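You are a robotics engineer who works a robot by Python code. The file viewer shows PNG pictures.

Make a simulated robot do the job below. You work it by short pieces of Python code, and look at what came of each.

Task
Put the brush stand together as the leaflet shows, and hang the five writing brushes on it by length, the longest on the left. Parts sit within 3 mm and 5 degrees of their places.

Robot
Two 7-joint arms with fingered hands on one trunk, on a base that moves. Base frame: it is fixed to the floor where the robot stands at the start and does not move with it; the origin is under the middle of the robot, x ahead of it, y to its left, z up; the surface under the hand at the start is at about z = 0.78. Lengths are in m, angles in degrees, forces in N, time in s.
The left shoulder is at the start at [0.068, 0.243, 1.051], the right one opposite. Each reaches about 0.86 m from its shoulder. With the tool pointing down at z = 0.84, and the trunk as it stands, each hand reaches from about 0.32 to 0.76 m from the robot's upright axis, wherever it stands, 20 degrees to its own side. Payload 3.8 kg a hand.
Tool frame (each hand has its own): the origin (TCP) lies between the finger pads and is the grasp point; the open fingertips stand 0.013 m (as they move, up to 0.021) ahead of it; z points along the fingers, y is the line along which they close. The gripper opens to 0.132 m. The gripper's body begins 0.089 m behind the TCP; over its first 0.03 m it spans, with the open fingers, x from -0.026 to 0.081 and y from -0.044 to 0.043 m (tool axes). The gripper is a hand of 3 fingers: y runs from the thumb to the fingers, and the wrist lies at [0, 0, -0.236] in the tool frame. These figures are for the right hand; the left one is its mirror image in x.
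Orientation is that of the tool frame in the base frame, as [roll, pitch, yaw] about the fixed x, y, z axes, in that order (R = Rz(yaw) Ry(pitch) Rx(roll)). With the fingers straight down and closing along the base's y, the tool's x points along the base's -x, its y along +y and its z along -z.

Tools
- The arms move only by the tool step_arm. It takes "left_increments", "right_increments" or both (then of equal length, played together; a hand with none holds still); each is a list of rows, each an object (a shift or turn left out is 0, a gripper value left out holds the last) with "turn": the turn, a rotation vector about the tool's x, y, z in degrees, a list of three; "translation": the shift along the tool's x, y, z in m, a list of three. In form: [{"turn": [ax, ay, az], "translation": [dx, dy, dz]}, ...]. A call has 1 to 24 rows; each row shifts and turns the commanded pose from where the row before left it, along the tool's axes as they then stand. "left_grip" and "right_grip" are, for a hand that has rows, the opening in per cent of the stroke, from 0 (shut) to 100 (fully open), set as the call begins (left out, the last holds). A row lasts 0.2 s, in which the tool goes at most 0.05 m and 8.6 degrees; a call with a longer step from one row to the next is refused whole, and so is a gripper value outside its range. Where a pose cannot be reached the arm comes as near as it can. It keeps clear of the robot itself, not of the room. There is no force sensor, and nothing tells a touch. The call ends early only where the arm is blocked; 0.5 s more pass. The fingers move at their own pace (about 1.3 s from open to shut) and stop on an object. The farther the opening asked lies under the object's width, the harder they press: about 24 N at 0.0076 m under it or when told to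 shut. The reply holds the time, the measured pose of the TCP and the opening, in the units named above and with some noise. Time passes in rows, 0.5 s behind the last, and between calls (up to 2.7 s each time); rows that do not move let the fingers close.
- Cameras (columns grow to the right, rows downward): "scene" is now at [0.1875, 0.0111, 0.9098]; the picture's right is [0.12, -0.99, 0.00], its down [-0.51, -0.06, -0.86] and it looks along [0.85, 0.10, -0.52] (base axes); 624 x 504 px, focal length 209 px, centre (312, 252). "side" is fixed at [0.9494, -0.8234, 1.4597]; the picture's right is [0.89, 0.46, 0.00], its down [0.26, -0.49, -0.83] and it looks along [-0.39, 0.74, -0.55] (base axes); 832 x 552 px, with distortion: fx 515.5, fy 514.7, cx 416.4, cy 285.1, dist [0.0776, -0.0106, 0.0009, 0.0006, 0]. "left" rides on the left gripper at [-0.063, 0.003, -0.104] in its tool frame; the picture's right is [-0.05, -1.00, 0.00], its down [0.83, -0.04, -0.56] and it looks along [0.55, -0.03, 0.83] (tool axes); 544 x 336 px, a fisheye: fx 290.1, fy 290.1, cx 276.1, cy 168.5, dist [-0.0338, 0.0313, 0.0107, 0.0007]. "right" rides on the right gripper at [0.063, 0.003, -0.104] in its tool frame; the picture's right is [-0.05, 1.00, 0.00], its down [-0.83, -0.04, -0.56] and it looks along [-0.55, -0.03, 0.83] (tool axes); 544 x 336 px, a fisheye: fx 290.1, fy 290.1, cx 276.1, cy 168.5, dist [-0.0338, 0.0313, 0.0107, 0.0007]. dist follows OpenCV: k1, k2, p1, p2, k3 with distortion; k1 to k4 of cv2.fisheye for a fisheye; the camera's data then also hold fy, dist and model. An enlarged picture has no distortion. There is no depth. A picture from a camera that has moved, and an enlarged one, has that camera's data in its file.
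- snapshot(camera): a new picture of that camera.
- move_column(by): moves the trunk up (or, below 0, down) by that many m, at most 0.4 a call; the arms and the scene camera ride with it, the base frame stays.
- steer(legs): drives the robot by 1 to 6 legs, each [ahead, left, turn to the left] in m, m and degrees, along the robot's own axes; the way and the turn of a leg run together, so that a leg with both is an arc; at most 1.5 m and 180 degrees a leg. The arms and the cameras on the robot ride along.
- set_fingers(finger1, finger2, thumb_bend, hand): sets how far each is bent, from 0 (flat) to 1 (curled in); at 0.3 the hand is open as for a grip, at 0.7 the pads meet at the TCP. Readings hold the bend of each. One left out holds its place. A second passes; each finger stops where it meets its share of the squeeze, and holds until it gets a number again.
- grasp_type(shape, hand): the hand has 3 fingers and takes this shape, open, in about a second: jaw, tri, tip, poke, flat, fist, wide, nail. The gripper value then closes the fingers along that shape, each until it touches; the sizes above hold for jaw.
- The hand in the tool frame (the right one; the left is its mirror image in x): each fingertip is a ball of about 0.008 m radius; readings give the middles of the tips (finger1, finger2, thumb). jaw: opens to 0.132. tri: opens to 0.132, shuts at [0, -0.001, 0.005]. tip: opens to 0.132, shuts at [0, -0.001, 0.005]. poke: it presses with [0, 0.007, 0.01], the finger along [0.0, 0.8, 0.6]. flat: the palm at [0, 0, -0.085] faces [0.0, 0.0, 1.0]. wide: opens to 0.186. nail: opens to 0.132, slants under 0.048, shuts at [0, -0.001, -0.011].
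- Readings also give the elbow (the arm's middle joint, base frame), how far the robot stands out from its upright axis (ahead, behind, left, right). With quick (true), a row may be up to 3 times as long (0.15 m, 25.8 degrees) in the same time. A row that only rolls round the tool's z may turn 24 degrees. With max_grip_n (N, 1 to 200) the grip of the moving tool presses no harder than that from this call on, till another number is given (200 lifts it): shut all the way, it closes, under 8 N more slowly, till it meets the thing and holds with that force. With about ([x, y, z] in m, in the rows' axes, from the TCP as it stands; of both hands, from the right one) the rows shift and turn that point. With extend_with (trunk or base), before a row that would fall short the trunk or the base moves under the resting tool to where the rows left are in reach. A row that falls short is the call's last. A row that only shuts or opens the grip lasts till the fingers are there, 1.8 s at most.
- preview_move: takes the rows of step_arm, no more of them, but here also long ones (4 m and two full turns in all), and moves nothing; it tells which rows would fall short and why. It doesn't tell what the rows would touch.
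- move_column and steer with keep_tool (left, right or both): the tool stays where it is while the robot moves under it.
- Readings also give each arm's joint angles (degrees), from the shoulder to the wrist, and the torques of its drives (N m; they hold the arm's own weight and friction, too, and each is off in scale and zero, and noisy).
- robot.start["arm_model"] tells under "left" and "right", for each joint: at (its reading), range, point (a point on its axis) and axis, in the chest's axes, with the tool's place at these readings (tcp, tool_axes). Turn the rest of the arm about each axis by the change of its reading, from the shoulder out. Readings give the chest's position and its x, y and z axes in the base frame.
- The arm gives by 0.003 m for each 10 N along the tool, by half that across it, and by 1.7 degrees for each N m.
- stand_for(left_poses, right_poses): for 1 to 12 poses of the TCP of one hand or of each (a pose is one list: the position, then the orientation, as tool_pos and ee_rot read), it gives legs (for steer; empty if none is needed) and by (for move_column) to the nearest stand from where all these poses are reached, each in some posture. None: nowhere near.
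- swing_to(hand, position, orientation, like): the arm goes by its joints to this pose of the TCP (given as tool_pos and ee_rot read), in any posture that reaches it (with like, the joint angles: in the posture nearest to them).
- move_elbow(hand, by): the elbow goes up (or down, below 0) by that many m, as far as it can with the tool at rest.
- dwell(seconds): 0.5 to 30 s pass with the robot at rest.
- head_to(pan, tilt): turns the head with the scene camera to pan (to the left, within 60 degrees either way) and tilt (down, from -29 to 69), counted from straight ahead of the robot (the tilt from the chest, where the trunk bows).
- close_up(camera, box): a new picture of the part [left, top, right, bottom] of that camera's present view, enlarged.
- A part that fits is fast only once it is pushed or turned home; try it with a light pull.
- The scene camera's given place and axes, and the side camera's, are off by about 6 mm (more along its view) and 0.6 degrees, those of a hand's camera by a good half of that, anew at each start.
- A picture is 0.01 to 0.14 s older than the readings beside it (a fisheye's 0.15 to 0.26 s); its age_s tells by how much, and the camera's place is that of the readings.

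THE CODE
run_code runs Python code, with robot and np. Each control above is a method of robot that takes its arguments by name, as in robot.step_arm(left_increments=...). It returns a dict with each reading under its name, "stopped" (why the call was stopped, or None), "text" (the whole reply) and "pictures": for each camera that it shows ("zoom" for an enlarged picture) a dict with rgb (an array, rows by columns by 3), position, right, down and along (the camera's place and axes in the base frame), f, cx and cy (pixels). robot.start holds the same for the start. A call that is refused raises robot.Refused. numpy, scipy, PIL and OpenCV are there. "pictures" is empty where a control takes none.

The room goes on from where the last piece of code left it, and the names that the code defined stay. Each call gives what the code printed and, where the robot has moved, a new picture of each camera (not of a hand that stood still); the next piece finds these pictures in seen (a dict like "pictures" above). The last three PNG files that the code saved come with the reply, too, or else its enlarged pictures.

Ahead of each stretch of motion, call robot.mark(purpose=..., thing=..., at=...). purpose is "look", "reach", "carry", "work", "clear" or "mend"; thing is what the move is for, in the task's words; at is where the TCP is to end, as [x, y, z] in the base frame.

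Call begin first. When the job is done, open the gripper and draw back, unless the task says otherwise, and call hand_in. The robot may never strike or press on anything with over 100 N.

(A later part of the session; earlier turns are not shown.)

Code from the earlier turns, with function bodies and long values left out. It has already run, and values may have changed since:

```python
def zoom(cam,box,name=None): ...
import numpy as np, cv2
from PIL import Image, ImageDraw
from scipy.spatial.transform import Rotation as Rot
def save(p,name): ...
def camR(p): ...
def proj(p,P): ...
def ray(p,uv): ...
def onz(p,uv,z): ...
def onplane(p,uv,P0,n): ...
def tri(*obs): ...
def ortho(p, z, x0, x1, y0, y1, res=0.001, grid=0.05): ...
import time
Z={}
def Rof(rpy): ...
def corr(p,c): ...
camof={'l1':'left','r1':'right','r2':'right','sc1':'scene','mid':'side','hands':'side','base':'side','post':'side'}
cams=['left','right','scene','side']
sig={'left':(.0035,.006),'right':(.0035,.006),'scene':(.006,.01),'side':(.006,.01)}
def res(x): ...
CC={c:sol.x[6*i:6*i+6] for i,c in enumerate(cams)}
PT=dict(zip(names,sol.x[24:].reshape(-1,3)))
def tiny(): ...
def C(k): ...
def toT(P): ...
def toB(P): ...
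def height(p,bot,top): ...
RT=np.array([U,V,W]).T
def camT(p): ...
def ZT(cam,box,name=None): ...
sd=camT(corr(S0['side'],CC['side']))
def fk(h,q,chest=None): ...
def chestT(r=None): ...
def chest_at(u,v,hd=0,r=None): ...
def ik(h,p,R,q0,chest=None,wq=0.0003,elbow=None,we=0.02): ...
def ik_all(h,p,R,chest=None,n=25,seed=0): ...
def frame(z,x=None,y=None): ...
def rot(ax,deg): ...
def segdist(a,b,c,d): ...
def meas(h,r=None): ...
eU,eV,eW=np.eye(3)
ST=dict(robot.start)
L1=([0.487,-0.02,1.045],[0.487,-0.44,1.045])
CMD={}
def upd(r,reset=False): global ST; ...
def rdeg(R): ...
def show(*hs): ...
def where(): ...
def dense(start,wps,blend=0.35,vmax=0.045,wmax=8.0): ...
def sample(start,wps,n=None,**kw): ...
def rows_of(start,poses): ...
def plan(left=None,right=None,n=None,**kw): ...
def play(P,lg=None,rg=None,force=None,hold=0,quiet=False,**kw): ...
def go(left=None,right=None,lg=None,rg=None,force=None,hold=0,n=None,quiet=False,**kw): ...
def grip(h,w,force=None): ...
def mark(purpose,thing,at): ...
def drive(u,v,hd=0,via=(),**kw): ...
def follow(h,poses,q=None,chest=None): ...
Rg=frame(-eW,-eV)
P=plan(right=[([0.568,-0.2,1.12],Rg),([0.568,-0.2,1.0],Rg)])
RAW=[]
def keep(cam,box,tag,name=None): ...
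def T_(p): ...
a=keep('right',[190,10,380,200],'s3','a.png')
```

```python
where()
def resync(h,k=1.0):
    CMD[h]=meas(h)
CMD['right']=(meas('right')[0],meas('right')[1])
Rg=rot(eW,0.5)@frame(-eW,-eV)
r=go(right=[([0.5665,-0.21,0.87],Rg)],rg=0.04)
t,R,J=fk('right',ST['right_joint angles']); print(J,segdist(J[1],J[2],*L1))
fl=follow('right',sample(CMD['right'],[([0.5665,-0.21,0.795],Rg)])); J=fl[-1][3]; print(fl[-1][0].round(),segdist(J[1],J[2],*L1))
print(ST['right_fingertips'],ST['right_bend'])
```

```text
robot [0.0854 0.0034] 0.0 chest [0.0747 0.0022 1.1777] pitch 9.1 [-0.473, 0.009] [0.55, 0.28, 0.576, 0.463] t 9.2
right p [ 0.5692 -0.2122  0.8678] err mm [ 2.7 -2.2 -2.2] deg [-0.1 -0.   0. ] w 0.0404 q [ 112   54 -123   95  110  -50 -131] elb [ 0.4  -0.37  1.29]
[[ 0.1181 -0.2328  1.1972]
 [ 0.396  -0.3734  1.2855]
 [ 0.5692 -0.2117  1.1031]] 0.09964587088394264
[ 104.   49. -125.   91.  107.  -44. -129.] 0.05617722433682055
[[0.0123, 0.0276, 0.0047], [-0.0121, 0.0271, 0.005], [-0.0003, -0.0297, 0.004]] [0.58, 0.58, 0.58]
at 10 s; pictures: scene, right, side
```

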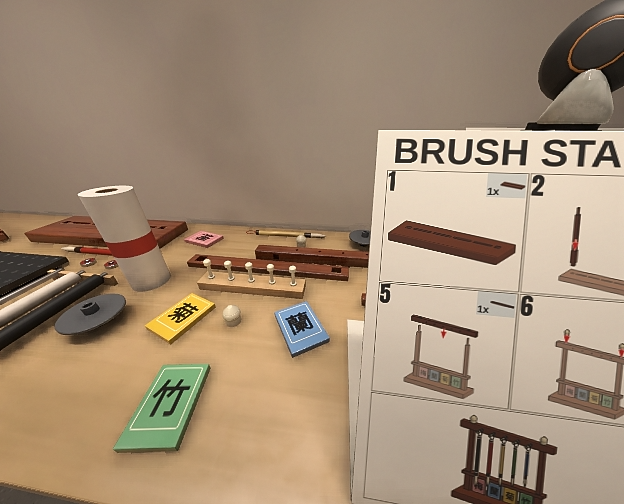

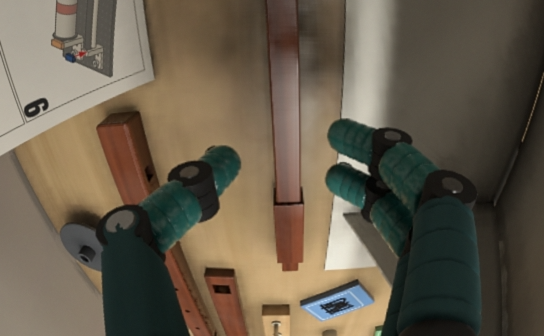

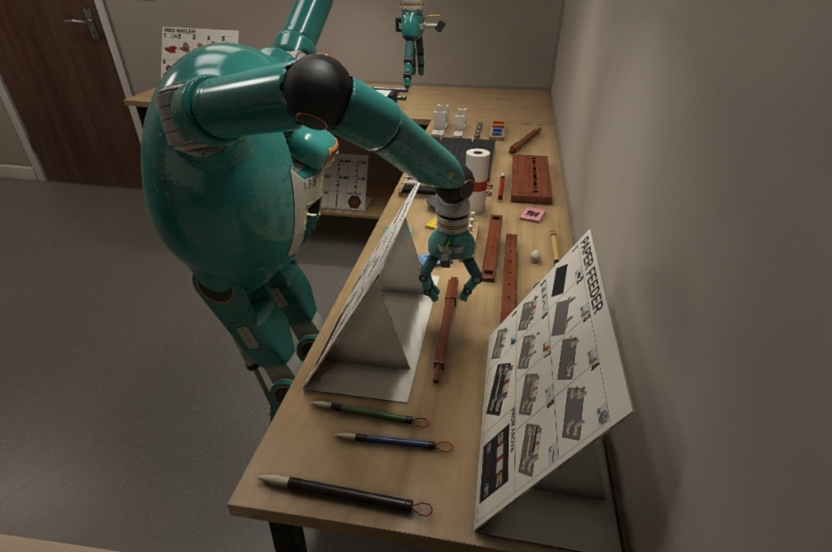

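```python
keep('right',[200,110,380,290],'s4'); keep('right',[290,250,400,336],'s4')
def aim(h,p,R=None):
    """commanded pose that brings the measured pose to (p,R), with the present offset"""
    mp,mR=meas(h); cp,cR=CMD[h]
    return (np.array(p,float)+(cp-mp), cR if R is None else R@mR.T@cR)
r=go(right=[aim('right',[0.5665,-0.21,0.7958])+(0.6,)]); where()
t,R,J=fk('right',ST['right_joint angles']); print(t,segdist(J[1],J[2],*L1))
zoom('side',[380,150,560,340],'a.png')
```

```text
right p [ 0.5666 -0.2092  0.7963] err mm [ 2.8 -1.4 -1.7] deg [-0.1 -0.   0. ] w 0.0404 q [ 104   49 -124   91  106  -44 -128] elb [ 0.41 -0.36  1.24]
robot [0.0855 0.0034] 0.0 chest [0.0743 0.0018 1.1774] pitch 9.4 [-0.473, 0.009] [0.55, 0.28, 0.577, 0.441] t 11.7
[ 0.5663 -0.2097  0.7967] 0.056599126412831095
at 12 s; pictures: scene, right, side, a.png
```

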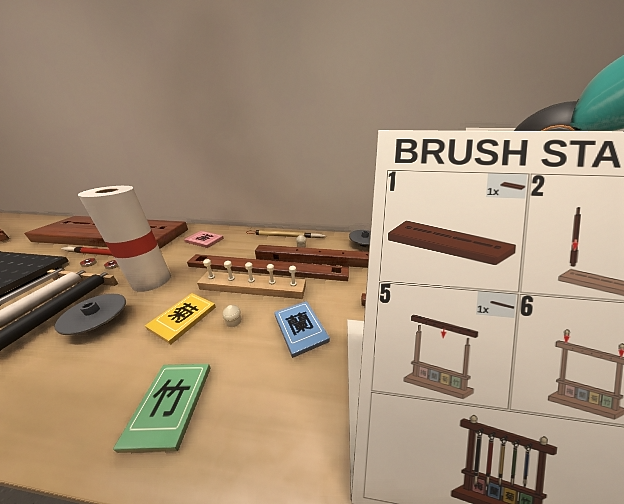

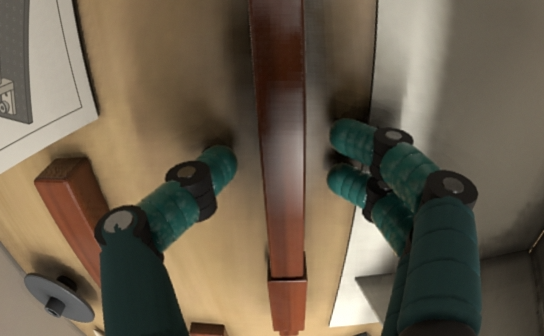

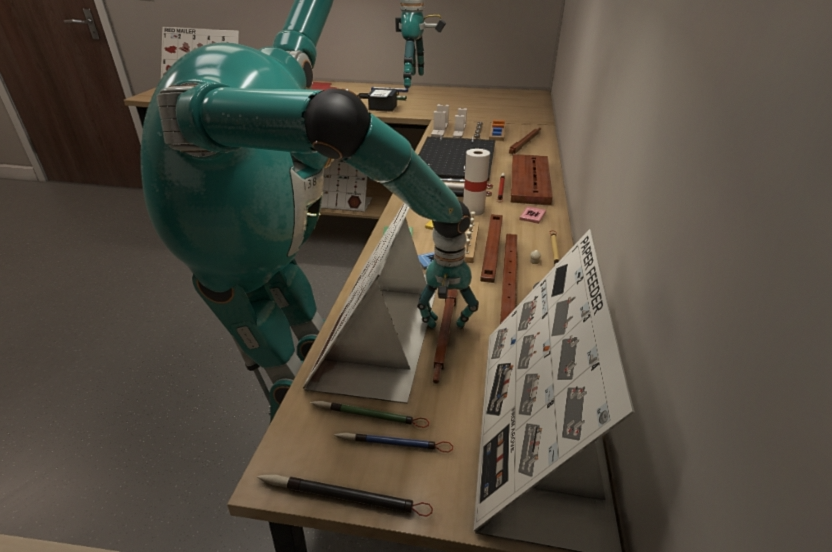

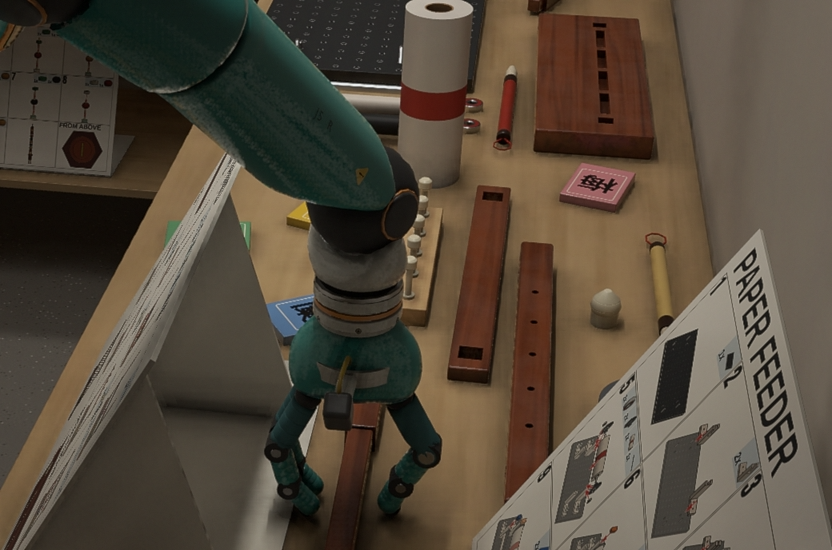

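```python
print(onplane(sd,[(338,148),(325,215),(300,262),(275,285),(318,325)],[0,0,0],eV))
print('start',onplane(sd,[(300,215),(292,250),(268,285),(240,300)],[0,-0.03,0],eV))
CMD['right']=meas('right')
grip('right',0.0); print(ST['right_fingertips'])
keep('right',[190,120,390,336],'s5')
mark('carry','post',[0.7645,0.492,0.96])
p,R=CMD['right']
go(right=[(p+[0,0,0.03],R,0.4),(p+[0.01,0,0.33],R)])
keep('right',[190,150,390,336],'s6','a.png'); print(ST['right_fingertips'])
```

```text
[[0.2927 0.     1.0806]
 [0.2458 0.     0.9149]
 [0.1652 0.     0.7755]
 [0.0857 0.     0.6958]
 [0.1915 0.     0.5745]]
start [[ 0.1958 -0.03    0.9248]
 [ 0.1625 -0.03    0.8273]
 [ 0.0821 -0.03    0.7149]
 [-0.0057 -0.03    0.657 ]]
right p [ 0.5667 -0.2096  0.7965] err mm [ 0.1 -0.3  0.2] deg [ 0.  -0.1  0. ] w 0.0166 q [ 104   49 -124   91  106  -44 -128] elb [ 0.41 -0.36  1.24]
[[0.0122, 0.0143, 0.0056], [-0.0119, 0.0138, 0.0045], [-0.0002, -0.0162, 0.0036]]
right p [ 0.5765 -0.2103  1.127 ] err mm [-0.  -1.   0.7] deg [0. 0. 0.] w 0.0158 q [ 134   63 -114   88  127  -82 -140] elb [ 0.33 -0.38  1.39]
[[0.0122, 0.0143, 0.0056], [-0.0119, 0.0138, 0.0045], [-0.0002, -0.0162, 0.0036]]
at 16 s; pictures: scene, right, side, a.png
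```

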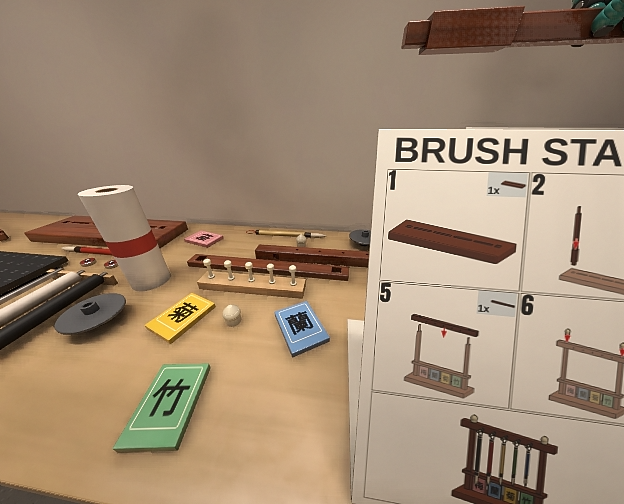

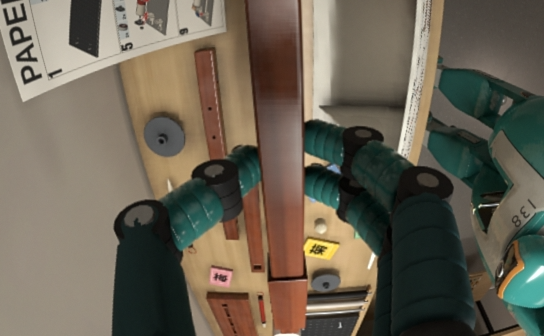

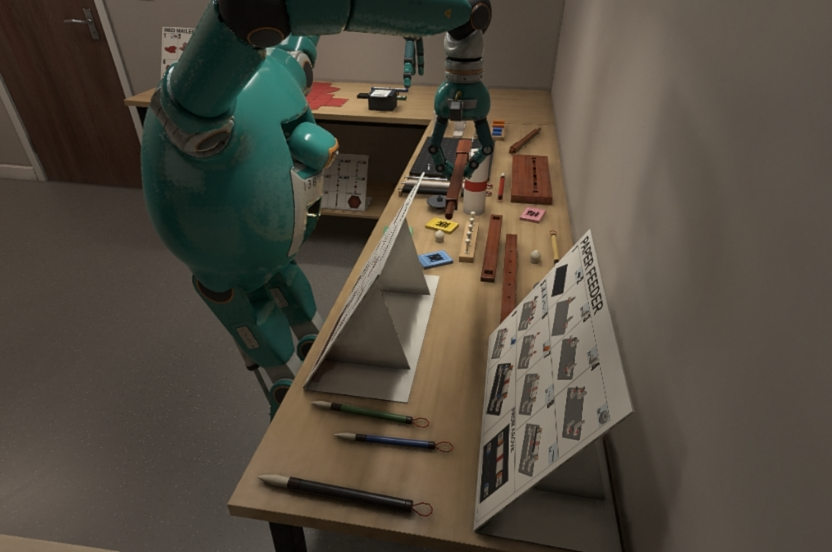

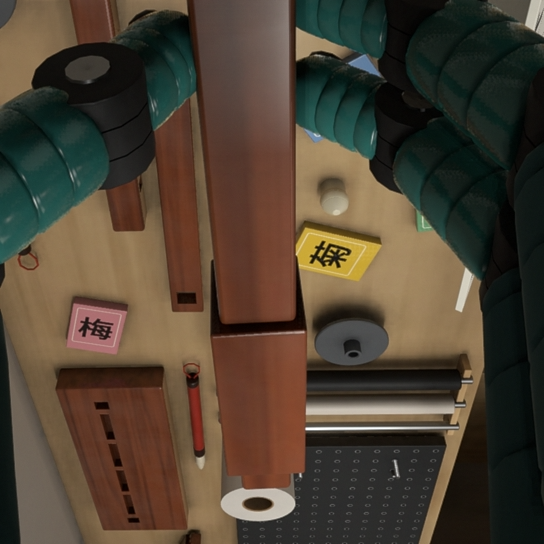

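```python
keep('right',[150,200,350,336],'s6'); keep('right',[290,200,400,310],'s6')
drive(0.165,0.68,0); show()
for bx in ([230,200,400,300],[120,190,290,290]): keep('scene',bx,'s7')
tiny()
```

```text
robot [0.162  0.6691] 0.3 chest [0.1529 0.6664 1.1758] pitch 9.5 [-0.473, 0.009] [0.552, 0.28, 0.578, 0.465] t 22.5
left p [0.4732 1.0189 1.1574] err mm [0. 0. 0.] deg [0. 0. 0.] w 0.1318 q [ 12 126  18 114 -50  91 -56] elb [0.22 1.16 1.37]
right p [0.6535 0.454  1.127 ] err mm [0. 0. 0.] deg [0. 0. 0.] w 0.0158 q [ 134   62 -114   88  127  -82 -140] elb [0.41 0.28 1.39]
at 22 s; pictures: scene, right, left, side
```

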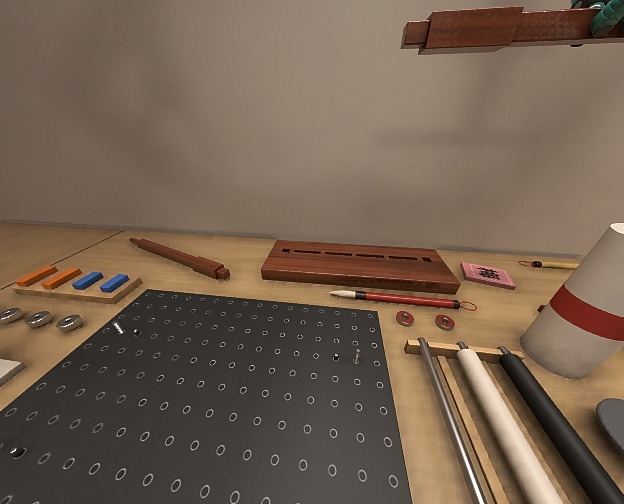

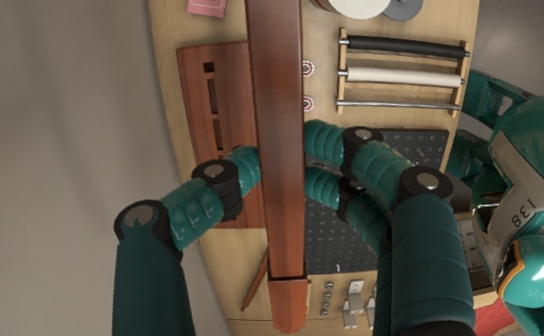

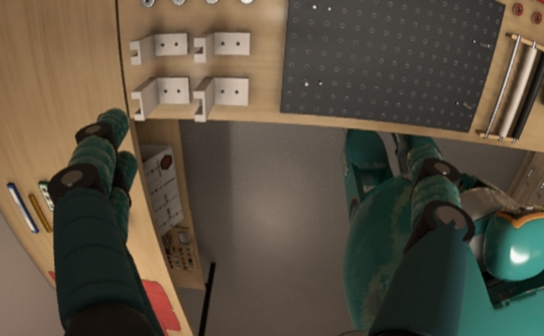

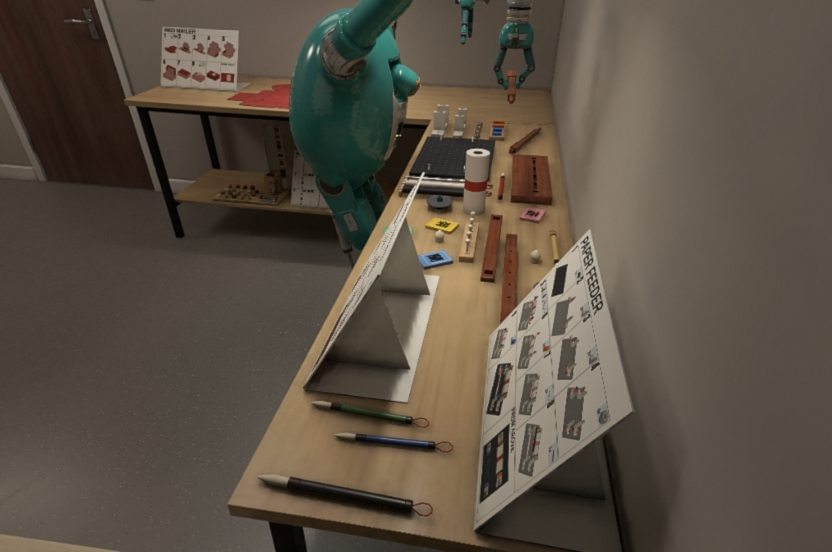

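```python
lib4=r'''
from scipy.ndimage import map_coordinates, gaussian_filter
class Model:
    def __init__(s): s.E=[]; s.B=[]; s.C=[]
    def box(s,c,size,bottom=True):
        c=np.array(c,float); h=np.array(size,float)/2; s.B.append((c,h))
        for a in range(3):
            b,d=(a+1)%3,(a+2)%3
            for sb in (-1,1):
                for sd_ in (-1,1):
                    o=c.copy(); o[b]+=sb*h[b]; o[d]+=sd_*h[d]
                    if not bottom and a!=2 and o[2]<c[2]: continue
                    e=np.eye(3); s.E.append((o-e[a]*h[a],o+e[a]*h[a],e[b]*sb,e[d]*sd_))
        return s
    def rect(s,c,a,b,n):
        c,a,b,n=[np.array(x,float) for x in (c,a,b,n)]; a=a/2; b=b/2
        for p,q in ((-a-b,a-b),(a-b,a+b),(a+b,-a+b),(-a+b,-a-b)): s.E.append((c+p,c+q,n,n))
        return s
    def circ(s,c,r,n,k=12,side=False):
        c=np.array(c,float); n=np.array(n,float); a=np.cross(n,[1,0,0] if abs(n[0])<.9 else [0,1,0]); a/=np.linalg.norm(a); b=np.cross(n,a)
        for i in range(k):
            t=2*np.pi*i/k; m=a*np.cos(t)+b*np.sin(t); g=np.cross(n,m)*r*0.02
            s.E.append((c+r*m-g,c+r*m+g,n,m if side else n))
        return s
    def cyl(s,a,b,r): s.C.append((np.array(a,float),np.array(b,float),r)); return s
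    def edges(s,o):
        """A,B,visible,silhouette for a camera at o (object frame)"""
        A=[e[0] for e in s.E]; B=[e[1] for e in s.E]; vis=[]; sil=[]
        for a,b,n1,n2 in s.E:
            d=o-(a+b)/2; d=d/np.linalg.norm(d); f1=d@n1>0.03; f2=d@n2>0.03; vis.append(f1 or f2); sil.append(f1!=f2 or n1 is n2)
        for a,b,r in s.C:
            ax=(b-a)/np.linalg.norm(b-a); d=o-a; d=d-ax*(d@ax); D=np.linalg.norm(d); d=d/D; t=np.cross(ax,d); cs=min(r/D,1)
            for sg in (-1,1):
                m=(d*cs+sg*t*np.sqrt(1-cs*cs))*r; A.append(a+m); B.append(b+m); vis.append(True); sil.append(True)
        return np.array(A),np.array(B),np.array(vis),np.array(sil)
    def hidden(s,X,o,eps=0.0004):
        hid=np.zeros(len(X),bool); d=o-X
        for c,h in s.B:
            with np.errstate(all='ignore'):
                t1=(c-h+eps-X)/d; t2=(c+h-eps-X)/d
            lo=np.minimum(t1,t2).max(1); hi=np.maximum(t1,t2).min(1); hid|=(hi>np.maximum(lo,0))&(lo<1)
        return hid
def prep(p):
    if 'log' not in p:
        p['log']=gaussian_filter(np.sqrt(p['rgb'].astype(np.float32)+4),(0.7,0.7,0))
        r=p['rgb'].astype(int); t=((r[...,1]>r[...,0]*1.35+3)&(r[...,2]>r[...,0]*1.3+3)&(abs(r[...,1]-r[...,2])<0.3*r[...,1]+4)).astype(np.uint8)
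        p['robot']=cv2.dilate(cv2.morphologyEx(t,cv2.MORPH_OPEN,np.ones((3,3),np.uint8)),np.ones((11,11),np.uint8))>0
    return p
def samples(p,M,pose,others=(),step=7,silonly=False,filt=None):
    t,R=pose; o=R.T@(np.array(p['position'])-t); A,B,vis,sil=M.edges(o); idx=[]; ss=[]
    ua=proj(p,A@R.T+t); ub=proj(p,B@R.T+t); L=np.linalg.norm(ua-ub,axis=1); l3=np.linalg.norm(A-B,axis=1)
    for i in np.where(vis&(sil|(not silonly)))[0]:
        if l3[i]<0.0012: idx.append(i); ss.append(0.5); continue
        n=int(np.clip(L[i]/step,2,120)); m=min(0.0015/l3[i],0.25); idx+=[i]*n; ss+=list(np.linspace(m,1-m,n))
    idx=np.array(idx,int); ss=np.array(ss); Xl=A[idx]+(B-A)[idx]*ss[:,None]; X=Xl@R.T+t
    ok=~M.hidden(Xl,o)
    for M2,(t2,R2) in others: ok&=~M2.hidden((X-t2)@R2,R2.T@(np.array(p['position'])-t2),-0.0003 if not M2.hidden((X-t2)@R2,R2.T@(np.array(p['position'])-t2),-0.0003).all() else 0.0004)
    if filt is not None: ok&=filt(Xl)
    uv=proj(p,X); H,W_=p['rgb'].shape[:2]
    ok&=(uv[:,0]>4)&(uv[:,0]<W_-5)&(uv[:,1]>4)&(uv[:,1]<H-5)&((X-p['position'])@np.array(p['along'])>0.01)
    idx,ss,uv,X,Xl=idx[ok],ss[ok],uv[ok],X[ok],Xl[ok]
    dd=(B-A)[idx]; dd=dd/np.linalg.norm(dd,axis=1,keepdims=True)
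    tg=proj(p,X+dd@R.T*1e-4)-uv if len(X) else uv; tg=tg/np.maximum(np.linalg.norm(tg,axis=1,keepdims=True),1e-12)
    return idx,ss,uv,tg,sil[idx]
def search(p,uv,tg,Rpx,thr=0.12):
    prep(p); n=np.c_[-tg[:,1],tg[:,0]]; k=np.arange(-Rpx-1,Rpx+1.01,0.5); ts=np.array([-2,-1,0,1,2.])
    G=uv[:,None,None]+n[:,None,None]*k[None,:,None,None]+tg[:,None,None]*ts[None,None,:,None]
    pr=np.stack([map_coordinates(p['log'][...,c],[G[...,1],G[...,0]],order=1,mode='nearest').mean(2) for c in range(3)],-1)
    g=np.linalg.norm(pr[:,2:]-pr[:,:-2],axis=2); kk=k[1:-1]
    pk=(g[:,1:-1]>=g[:,:-2])&(g[:,1:-1]>=g[:,2:]); sc_=np.where(pk,g[:,1:-1]*np.exp(-0.5*(kk[1:-1]/(0.8*Rpx))**2),0); j=sc_.argmax(1)+1; r=np.arange(len(j))
    a,b,c=g[r,j-1],g[r,j],g[r,j+1]; off=kk[j]+0.5*np.clip(0.5*(a-c)/np.minimum(a-2*b+c,-1e-6),-1,1)
    ok=(sc_.max(1)>0)&(b>thr)&~p['robot'][uv[:,1].round().astype(int),uv[:,0].round().astype(int)]
    return uv+n*off[:,None],n,ok,b
def fit(build,x0,sig,radii=(8,4,2.5,2),npx=0.6,silw=0.5,verbose=True,xp=None):
    """build(x) -> (pictures, objects); object = dict(M,pose,[only],[filt],[occ]); prior x ~ N(xp,sig)"""
    x=np.array(x0,float); xp=x.copy() if xp is None else xp; sig=np.array(sig,float)
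    for Rpx in radii:
        pics,objs=build(x); cor=[]
        for ip,p in enumerate(pics):
            for io,ob in enumerate(objs):
                if ob.get('occ') or ('only' in ob and ip not in ob['only']): continue
                idx,ss,uv,tg,sil=samples(p,ob['M'],ob['pose'],[(o['M'],o['pose']) for o in objs if o is not ob and ('only' not in o or ip in o['only'])],filt=ob.get('filt'),silonly=ob.get('silonly',False))
                if len(idx)==0: continue
                q,n,ok,b=search(p,uv,tg,Rpx)
                if ok.any(): cor.append((ip,io,idx[ok],ss[ok],q[ok],n[ok],np.where(sil[ok],1,silw)*np.clip(b[ok]/0.6,0.3,1)))
        def f(z,raw=False):
            xx=x+z*sig; pics,objs=build(xx); out=[]; cache={}
            for ip,io,idx,ss,q,n,w in cor:
                p=pics[ip]; t,R=objs[io]['pose']; M=objs[io]['M']
                if M.C: A,B,_,_=M.edges(R.T@(np.array(p['position'])-t))
                else:
                    if io not in cache: cache[io]=(np.array([e[0] for e in M.E]),np.array([e[1] for e in M.E]))
                    A,B=cache[io]
                r=((proj(p,(A[idx]+(B-A)[idx]*ss[:,None])@R.T+t)-q)*n).sum(1); out.append(r)
            if raw: return out
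            return np.concatenate(out),(xx-xp)/sig
        z=np.zeros(len(x)); r0,pr=f(z); J=np.zeros((len(r0),len(x)))
        for i in range(len(x)):
            dz=np.zeros(len(x)); dz[i]=0.01; J[:,i]=(f(dz)[0]-r0)/0.01
        w0=np.concatenate([c[6] for c in cor])/npx/2.5
        for it in range(12):
            r=r0+J@z; w=w0/np.sqrt(1+(r/max(Rpx*0.3,0.6))**2)**(1 if it else 0.3)
            Hh=(J*w[:,None]).T@(J*w[:,None])+np.eye(len(x)); z=np.linalg.solve(Hh,-(J*w[:,None]).T@(r0*w)-pr)
        rr=f(z,True); x=x+z*sig
    sd_=np.sqrt(np.diag(np.linalg.inv(Hh)))*sig
    if verbose:
        s={}
        for c,r in zip(cor,rr): s.setdefault(c[0],[]).append('%d:%d/%.2f'%(c[1],len(r),np.median(abs(r))))
        print(' | '.join('p%d '%k+' '.join(v) for k,v in s.items()))
    return x,sd_
def overlay(p,objs,crop=None,scale=1,gain=1.0):
    im=np.clip(p['rgb']*gain,0,255).astype(np.uint8); I=Image.fromarray(im); o=np.zeros(2)
    if crop is not None: I=I.crop([int(c) for c in crop]); o=np.array([int(c) for c in crop[:2]])
    if scale!=1: I=I.resize((int(I.width*scale),int(I.height*scale)),Image.BICUBIC)
    d=ImageDraw.Draw(I); cols=['cyan','yellow','magenta','lime']
    for i,ob in enumerate(objs):
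        if ob.get('occ'): continue
        idx,ss,uv,tg,sil=samples(p,ob['M'],ob['pose'],[(o_['M'],o_['pose']) for o_ in objs if o_ is not ob],step=5/scale)
        for a in (uv-o+0.5)*scale-0.5: d.point((round(a[0]),round(a[1])),fill=cols[i%4])
    return I
def mosaic(ims,name,cols=None):
    ims=[Image.fromarray(i) if isinstance(i,np.ndarray) else i for i in ims]; cols=cols or len(ims); rows=[ims[i:i+cols] for i in range(0,len(ims),cols)]
    I=Image.new('RGB',(max(sum(i.width+2 for i in r) for r in rows),sum(max(i.height for i in r)+2 for r in rows))); y=0
    for r in rows:
        x=0
        for i in r: I.paste(i,(x,y)); x+=i.width+2
        y+=max(i.height for i in r)+2
    I.save(name)
def around(p,X,half,scale=1,objs=(),gain=1.0):
    uv=proj(p,X); hw=half if np.ndim(half) else (half,half)
    return overlay(p,objs,[uv[0]-hw[0],uv[1]-hw[1],uv[0]+hw[0],uv[1]+hw[1]],scale,gain)
def pose6(x,base=None):
    t,R=base if base is not None else (np.zeros(3),np.eye(3))
    return t+x[:3], Rot.from_rotvec(x[3:6]).as_matrix()@R
def flat(u,v,yaw,z=0.78): return np.array([u,v,z]),rot(eW,yaw)
def mul(a,b): return a[0]+a[1]@b[0], a[1]@b[1]
def inv(a): return -a[1].T@a[0], a[1].T
'''
open('lib4.py','w').write(lib4); exec(lib4)
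# models; x = depth, y = along the stand, z = up
def mBase(D):
    M=Model().box([0,0,D['bh']/2],[D['bw'],D['bl'],D['bh']],False)
    for s in (-1,1): M.rect([D['dx'],s*D['pp']/2,D['bh']],[D['mo'],0,0],[0,D['mo'],0],eW)
    for k in (-1.5,-.5,.5,1.5): M.rect([D['dx'],k*D['sp'],D['bh']],[D['sw'],0,0],[0,D['sl'],0],eW)
    return M
def mTile(D): return Model().box([0,0,D['tt']/2],[D['th'],D['tw'],D['tt']],False)
def mRail(D):
    M=Model().box([0,0,D['rh']/2],[D['rw'],D['rl'],D['rh']],False)
    for s in (-1,1): M.rect([0,s*D['pp']/2,D['rh']],[D['ro'],0,0],[0,D['ro'],0],eW)
    return M
def mBeamL(D):
    M=Model().box([0,0,D['et']/2],[D['eh'],D['el'],D['et']],False)
    for k in range(-2,3): M.circ([D['ez'],k*D['gp'],D['et']],D['gr'],eW)
    for s in (-1,1): M.rect([-D['eh']/2,s*D['pp']/2,D['et']/2],[0,0,D['eo']],[0,D['eo'],0],-eU)
    return M
def mPost(D):  # origin at the shoulder above the tenon
    return Model().box([0,0,-D['tl']/2],[D['te'],D['te'],D['tl']]).box([0,0,D['ll']/2],[D['lw'],D['lw'],D['ll']]).box([0,0,(D['ll']+D['ul'])/2],[D['uw'],D['uw'],D['ul']-D['ll']]).cyl([0,0,D['ul']],[0,0,D['pl']],D['pr']).circ([0,0,D['pl']],D['pr'],eW,side=True)
D=dict(bh=.025,bw=.125,bl=.372,dx=.013,pp=.302,mo=.0165,sp=.0688,sw=.0105,sl=.0585,tt=.01,th=.08,tw=.057,rh=.013,rw=.033,rl=.349,ro=.02,et=.022,eh=.03,el=.399,ez=0,gp=.0527,gr=.003,eo=.013,tl=.016,te=.0155,ll=.073,lw=.024,ul=.286,uw=.0185,pl=.328,pr=.0058)
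for k in PT: PT[k]=PT[k]
def tp(names):
    P=toT(np.array([PT[n] for n in names])); d=P[0]+P[1]-P[2]-P[3]; return [P[:,0].mean(),P[:,1].mean(),np.degrees(np.arctan2(d[1],d[0]))]
OB=dict(green=tp(['gTL','gTR','gBR','gBL']),yellow=tp(['yTL','yTR','yBR','yBL']),pink=tp(['p1','p2','p3','p4']),blue=tp(['bA','bB','bC','bD']),base=[0.7515,0.6415,0.2],rail=[0.648,0.1556,-1.2],beam=[0.695,-0.003,-0.3])
print(OB)
for k in Z:
    if k in camof and k!='hands': Z[k].update(cam=camof[k],tag='s0',st=dict(robot.start)); RAW.append(Z[k])
keep('right',[160,30,260,160],'s7'); keep('right',[160,110,260,240],'s7'); keep('scene',[255,225,365,310],'s7'); keep('scene',[365,230,530,320],'s7')
def objs_now(D,OB):
    o=[dict(M=mTile(D),pose=flat(*OB[n])) for n in ('green','yellow','pink','blue')]
    return o+[dict(M=mBase(D),pose=flat(*OB['base'])),dict(M=mRail(D),pose=flat(*OB['rail'])),dict(M=mBeamL(D),pose=flat(*OB['beam']))]
o=objs_now(D,OB)
print([(i,p['cam'],p['tag']) for i,p in enumerate(RAW)])
mosaic([overlay(T_(RAW[i]),o) for i in (-4,-1,9,1)],'a.png',2)
```

```text
{'green': [np.float64(0.3859067972994894), np.float64(0.1814017739752205), np.float64(8.70154904717647)], 'yellow': [np.float64(0.5013002766509105), np.float64(0.24677001937365195), np.float64(-19.18093992895676)], 'pink': [np.float64(0.7567821487018945), np.float64(0.36207770753753327), np.float64(73.44315927517184)], 'blue': [np.float64(0.5050095648161529), np.float64(0.05506982338250313), np.float64(32.54429692259494)], 'base': [0.7515, 0.6415, 0.2], 'rail': [0.648, 0.1556, -1.2], 'beam': [0.695, -0.003, -0.3]}
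[(0, 'right', 's2'), (1, 'right', 's2'), (2, 'right', 's2'), (3, 'right', 's2'), (4, 'scene', 's2'), (5, 'scene', 's2'), (6, 'left', 's2'), (7, 'right', 's3'), (8, 'right', 's3'), (9, 'right', 's3'), (10, 'right', 's3'), (11, 'right', 's4'), (12, 'right', 's4'), (13, 'right', 's5'), (14, 'right', 's6'), (15, 'right', 's6'), (16, 'right', 's6'), (17, 'scene', 's7'), (18, 'scene', 's7'), (19, 'side', 's0'), (20, 'side', 's0'), (21, 'side', 's0'), (22, 'scene', 's0'), (23, 'right', 's0'), (24, 'right', 's0'), (25, 'left', 's0'), (26, 'right', 's7'), (27, 'right', 's7'), (28, 'scene', 's7'), (29, 'scene', 's7')]
at 22 s; pictures: a.png
```

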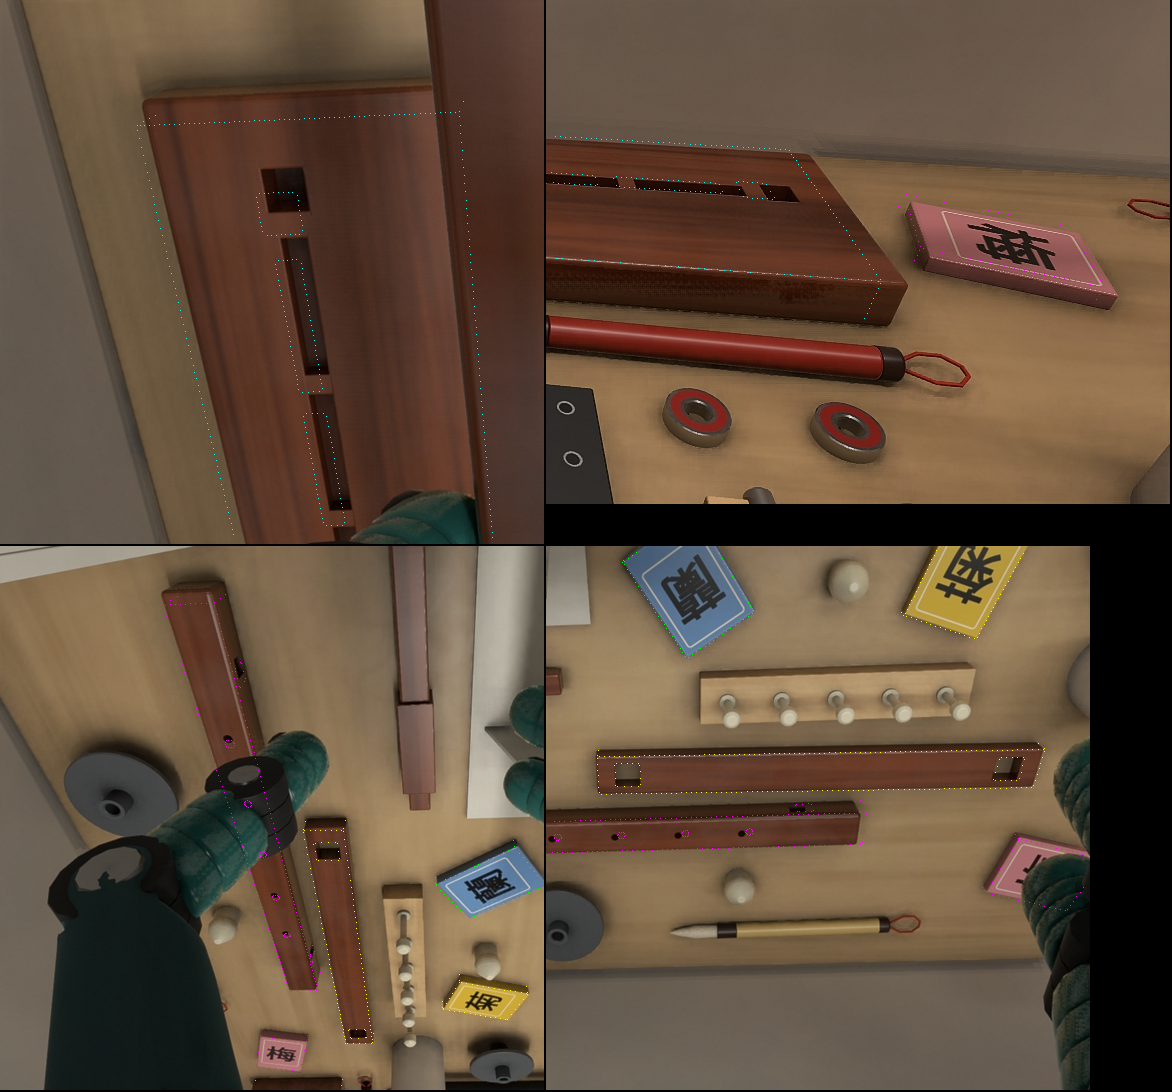

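```python
def odoT(d,c):
    R=rot(eW,d[2]); c=np.array([c[0],c[1],0]); return c-R@c+np.array([d[0],d[1],0]),R
def movecam(p,T):
    q=dict(p); q['position']=T[0]+T[1]@p['position']
    for k in ('right','down','along'): q[k]=T[1]@p[k]
    return q
for p in RAW: prep(p)
use=[i for i in range(len(RAW)) if i not in (7,11,13,18,21)]
tags=sorted({(RAW[i]['cam'],RAW[i]['tag']) for i in use if RAW[i]['cam']!='side'})
dk=['bh','bw','bl','dx','pp','mo','sp','sw','sl','tt','th','tw','rh','rw','rl','ro','et','eh','el','ez','gp','gr','eo']
D['et']=0.025; OB['beam'][1]=-0.007
postH=(np.array([-0.152,0,0.004]),frame(eU,eW))
def unpack(x):
    i=0; C_={c:x[6*k:6*k+6] for k,c in enumerate(cams)}; i=24
    od={'a':x[i:i+3],'b':x[i+3:i+6]}; i+=6
    ob={n:x[i+3*k:i+3*k+3] for k,n in enumerate(OB)}; i+=3*len(OB)
    d=dict(D); d.update(zip(dk,x[i:i+len(dk)])); i+=len(dk)
    nz={t:x[i+6*k:i+6*k+6] for k,t in enumerate(tags)}
    return C_,od,ob,d,nz,x[-1]
def build(x):
    C_,od,ob,d,nz,tz=unpack(x); pics=[]; O={'a':odoT(od['a'],(0.085,0)),'b':odoT(od['b'],(0.16,0.67))}
    for i in use:
        p=RAW[i]; q=camT(corr(p,C_[p['cam']]+nz.get((p['cam'],p['tag']),0)))
        if p['tag']!='s0': q=movecam(q,O['b' if p['tag']=='s7' else 'a'])
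        pics.append(q)
    objs=objs_now(d,ob)
    for o in objs: o['pose'][0][2]=tz
    # occluders: roll, leaflets' are left to the robust loss
    objs.append(dict(M=Model().box([0,0,.09],[.08,.08,.18]),pose=flat(0.563,0.385,0),occ=True))
    for tg,O_ in (('s6',O['a']),('s7',O['b'])):
        ids=[k for k,i in enumerate(use) if RAW[i]['tag']==tg and RAW[i]['cam']=='right']
        objs.append(dict(M=Model().box([0,0,.15],[.027,.027,.35]),pose=mul(O_,mul(meas('right',RAW[use[ids[0]]]['st']),postH)),occ=True,only=ids))
    return pics,objs
x0=np.r_[np.concatenate([CC[c] for c in cams]),[0,0,0,0.001,0.0098,0],np.concatenate([OB[n] for n in OB]),[D[k] for k in dk],np.zeros(6*len(tags)),0.78]
xp=x0.copy(); xp[:24]=0
sg=np.r_[np.concatenate([[sig[c][0]]*3+[sig[c][1]]*3 for c in cams]),[.003,.003,.3,.01,.01,.5],[.01,.01,2]*len(OB),[.003]*len(dk),[.0004]*0+([.0004]*3+[.0015]*3)*len(tags),.003]
t0=time.time(); xs,sds=fit(build,x0,sg,radii=(9,6,4,2.5,2),xp=xp); print(time.time()-t0)
C_,od,ob,d,nz,tz=unpack(xs)
for c in cams: print(c,(C_[c][:3]*1000).round(1),np.degrees(C_[c][3:]).round(2))
print(od,tz); print(ob); print({k:round(d[k]*1000,1) for k in dk})
pics,objs=build(xs)
mosaic([overlay(pics[use.index(i)],objs[:8]) for i in (26,29,9,1)],'a.png',2)
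```

```text
p0 0:70/0.59 1:57/0.15 2:1/0.94 3:55/0.31 5:149/0.37 6:66/0.60 | p1 1:36/0.16 2:30/0.16 3:41/0.20 5:162/0.48 6:144/0.23 | p2 3:15/0.26 5:81/0.57 6:208/0.25 | p3 0:18/0.39 1:45/0.11 2:26/0.32 4:152/0.34 5:42/0.21 | p4 0:53/0.08 1:68/0.10 2:36/0.24 3:66/0.16 4:45/0.38 5:144/0.19 6:122/0.36 | p5 1:72/0.16 2:41/0.18 4:76/0.42 5:50/0.33 | p6 0:60/0.14 1:77/0.36 3:77/0.13 | p7 0:51/0.36 1:61/0.24 3:80/0.23 | p8 1:32/0.39 2:24/0.36 3:36/0.17 4:2/0.48 5:93/0.24 6:160/0.32 | p9 1:5/0.35 2:55/0.36 3:10/0.14 4:6/0.80 5:157/0.18 6:157/0.73 | p10 0:23/0.69 1:16/1.01 3:121/0.39 | p11 0:8/0.30 1:22/0.31 2:29/0.21 3:11/0.62 4:130/0.33 5:40/0.08 6:72/0.42 | p12 0:6/0.37 1:22/0.36 2:29/0.20 3:7/0.89 4:128/0.30 5:39/0.07 6:51/0.41 | p13 0:12/0.56 1:37/0.29 | p14 4:276/0.40 | p15 2:25/0.18 4:222/0.25 | p16 1:68/0.27 2:58/0.45 3:69/0.25 4:4/0.37 5:168/0.46 6:159/0.43 | p17 0:71/0.25 1:77/0.34 2:46/0.34 3:53/0.42 4:54/0.20 5:138/0.72 6:81/0.56 | p18 0:59/0.13 1:51/0.27 2:38/0.16 3:40/0.37 4:49/0.45 5:74/0.18 6:5/1.14 | p19 0:26/0.38 1:66/0.31 2:49/0.15 3:32/0.41 4:16/0.54 5:91/0.29 6:34/0.41 | p20 0:62/0.29 1:58/0.15 | p21 4:203/0.24 | p22 4:137/0.20 | p23 4:293/0.36 | p24 2:75/0.34 4:180/0.33
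18.88170313835144
left [ 1.4  1.3 -2.6] [ 0.05 -0.11  0.18]
right [-1.4 -4.7 -4.4] [-0.01  0.36  0.3 ]
scene [4.2 2.9 5.1] [-0.09 -0.05  0.11]
side [-3.8  3.   4.3] [-0.14 -0.27 -0.09]
{'a': array([ 0.0005, -0.0002, -0.0053]), 'b': array([ 0.003 ,  0.0022, -0.0699])} 0.7796583218807874
{'green': array([0.385 , 0.1804, 8.3458]), 'yellow': array([  0.5014,   0.2456, -19.8475]), 'pink': array([ 0.7581,  0.3602, 73.9642]), 'blue': array([ 0.5044,  0.0529, 32.2773]), 'base': array([0.7532, 0.6308, 0.0239]), 'rail': array([ 0.6484,  0.1516, -1.415 ]), 'beam': array([ 0.6945, -0.0119, -0.4869])}
{'bh': np.float64(26.6), 'bw': np.float64(124.4), 'bl': np.float64(368.1), 'dx': np.float64(13.2), 'pp': np.float64(301.2), 'mo': np.float64(16.5), 'sp': np.float64(68.2), 'sw': np.float64(10.6), 'sl': np.float64(59.0), 'tt': np.float64(8.3), 'th': np.float64(80.7), 'tw': np.float64(57.6), 'rh': np.float64(12.2), 'rw': np.float64(33.8), 'rl': np.float64(349.6), 'ro': np.float64(19.8), 'et': np.float64(24.2), 'eh': np.float64(29.7), 'el': np.float64(398.0), 'ez': np.float64(1.0), 'gp': np.float64(52.3), 'gr': np.float64(2.7), 'eo': np.float64(12.8)}
at 22 s; pictures: a.png
```

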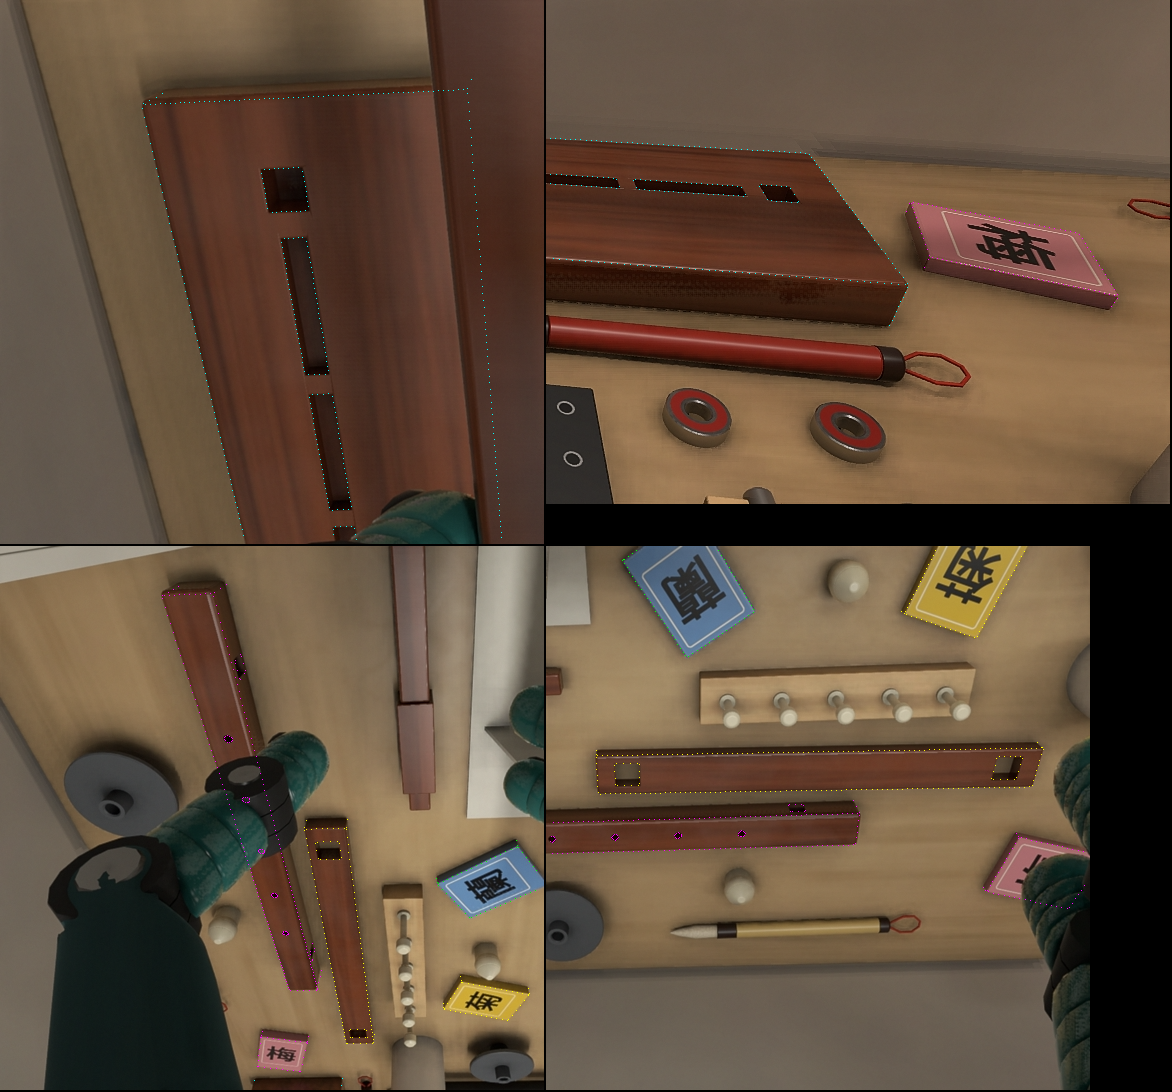

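```python
CC={c:np.array(C_[c]) for c in cams}; D=dict(d); OB={n:np.array(v) for n,v in ob.items()}; TZ=tz
ODOS={'s0':odoT([0,0,0],(0,0)),'s7':odoT(od['b'],(0.16,0.67))}
for p in RAW: p['odo']=ODOS.get(p['tag'],odoT(od['a'],(0.085,0)))
ODO=ODOS['s7']
def meas(h,r=None,odo=None):
    r=r or ST
    return mul(odo or ODO,(toT(r[h+'_tool_pos']), RT.T@Rof(r[h+'_ee_rot'])))
def chestT(r=None):
    r=r or ST
    return mul(ODO,(toT(r['chest position']), RT.T@np.array(r['chest axes']).T))
def T_(p,extra=0):
    q=camT(corr(p,CC[p['cam']]+extra))
    return q if p['cam']=='side' else movecam(q,p['odo'])
def keep(cam,box,tag='',name=None):
    p=zoom(cam,box,name); p['cam']=cam; p['tag']=tag; p['st']=dict(ST); p['odo']=ODO; prep(p); RAW.append(p); return p
SIZE={'scene':(624,504),'side':(832,552),'left':(544,336),'right':(544,336)}
def look(cam,X,size,tag='',name=None):
    """close-up of about size metres around the table-frame point X"""
    p=robot.snapshot(camera=cam)['pictures'][cam]; p['cam']=cam; p['odo']=ODO; q=T_(p); X=np.array(X,float)
    W_,H=SIZE[cam]; d=X-q['position']; dist=np.linalg.norm(d); d/=dist; a=np.cross(q['down'],d); a/=np.linalg.norm(a); b=np.cross(d,a)
    asp=1.0 if cam in('left','right') else H/W_
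    uv=proj(q,[X+a*size/2,X-a*size/2,X+b*size/2*asp,X-b*size/2*asp]); c=proj(q,X); w=max(np.ptp(uv[:,0]),np.ptp(uv[:,1])/asp,W_/6.2)
    box=np.array([c[0]-w/2,c[1]-w*asp/2,c[0]+w/2,c[1]+w*asp/2])
    for i,m in ((0,W_),(1,H)):
        if box[i+2]-box[i]>m: box[i],box[i+2]=0,m
        if box[i]<0: box[i+2]-=box[i]; box[i]=0
        if box[i+2]>m: box[i]-=box[i+2]-m; box[i+2]=m
    return keep(cam,box.round(),tag,name)
for h in ('left','right'): CMD[h]=meas(h)
BASE=flat(*OB['base'],TZ); ZB=TZ+D['bh']
MORT={s:mul(BASE,(np.array([D['dx'],s*D['pp']/2,D['bh']]),np.eye(3))) for s in (-1,1)}
print(MORT[-1][0],MORT[1][0])
p2s=[look('side',[0.73,1.02,0.79],0.25),look('scene',[0.70,0.93,0.79],0.16),look('scene',[0.76,1.08,0.79],0.18)]
Ph=meas('right'); p1s=[look('scene',mul(Ph,(np.array([-0.13,0,0]),np.eye(3)))[0],0.12),look('side',Ph[0],0.3),look('right',mul(Ph,(np.array([-0.1,0,0]),np.eye(3)))[0],0.1),look('right',Ph[0],0.08)]
print(tri((T_(p2s[0]),proj(T_(p2s[0]),[0.73,1.02,0.79])),(T_(p2s[1]),proj(T_(p2s[1]),[0.73,1.02,0.79]))))
dr=np.array([0.35,0.937,-0.01]); post2=(np.array([0.686,0.882,0.792]),frame(dr,eW))
postH=(np.array([-0.152,0,0.004]),frame(eU,eW))
mosaic([overlay(T_(p),[dict(M=mPost(D),pose=post2)]) for p in p2s[:2]]+[overlay(T_(p),[dict(M=mPost(D),pose=mul(Ph,postH))]) for p in (p1s[0],p1s[2])],'a.png',2)
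```

```text
[0.7664 0.4802 0.8063] [0.7663 0.7815 0.8063]
(array([0.73, 1.02, 0.79]), [0.0, 0.0])
at 22 s; pictures: a.png
```

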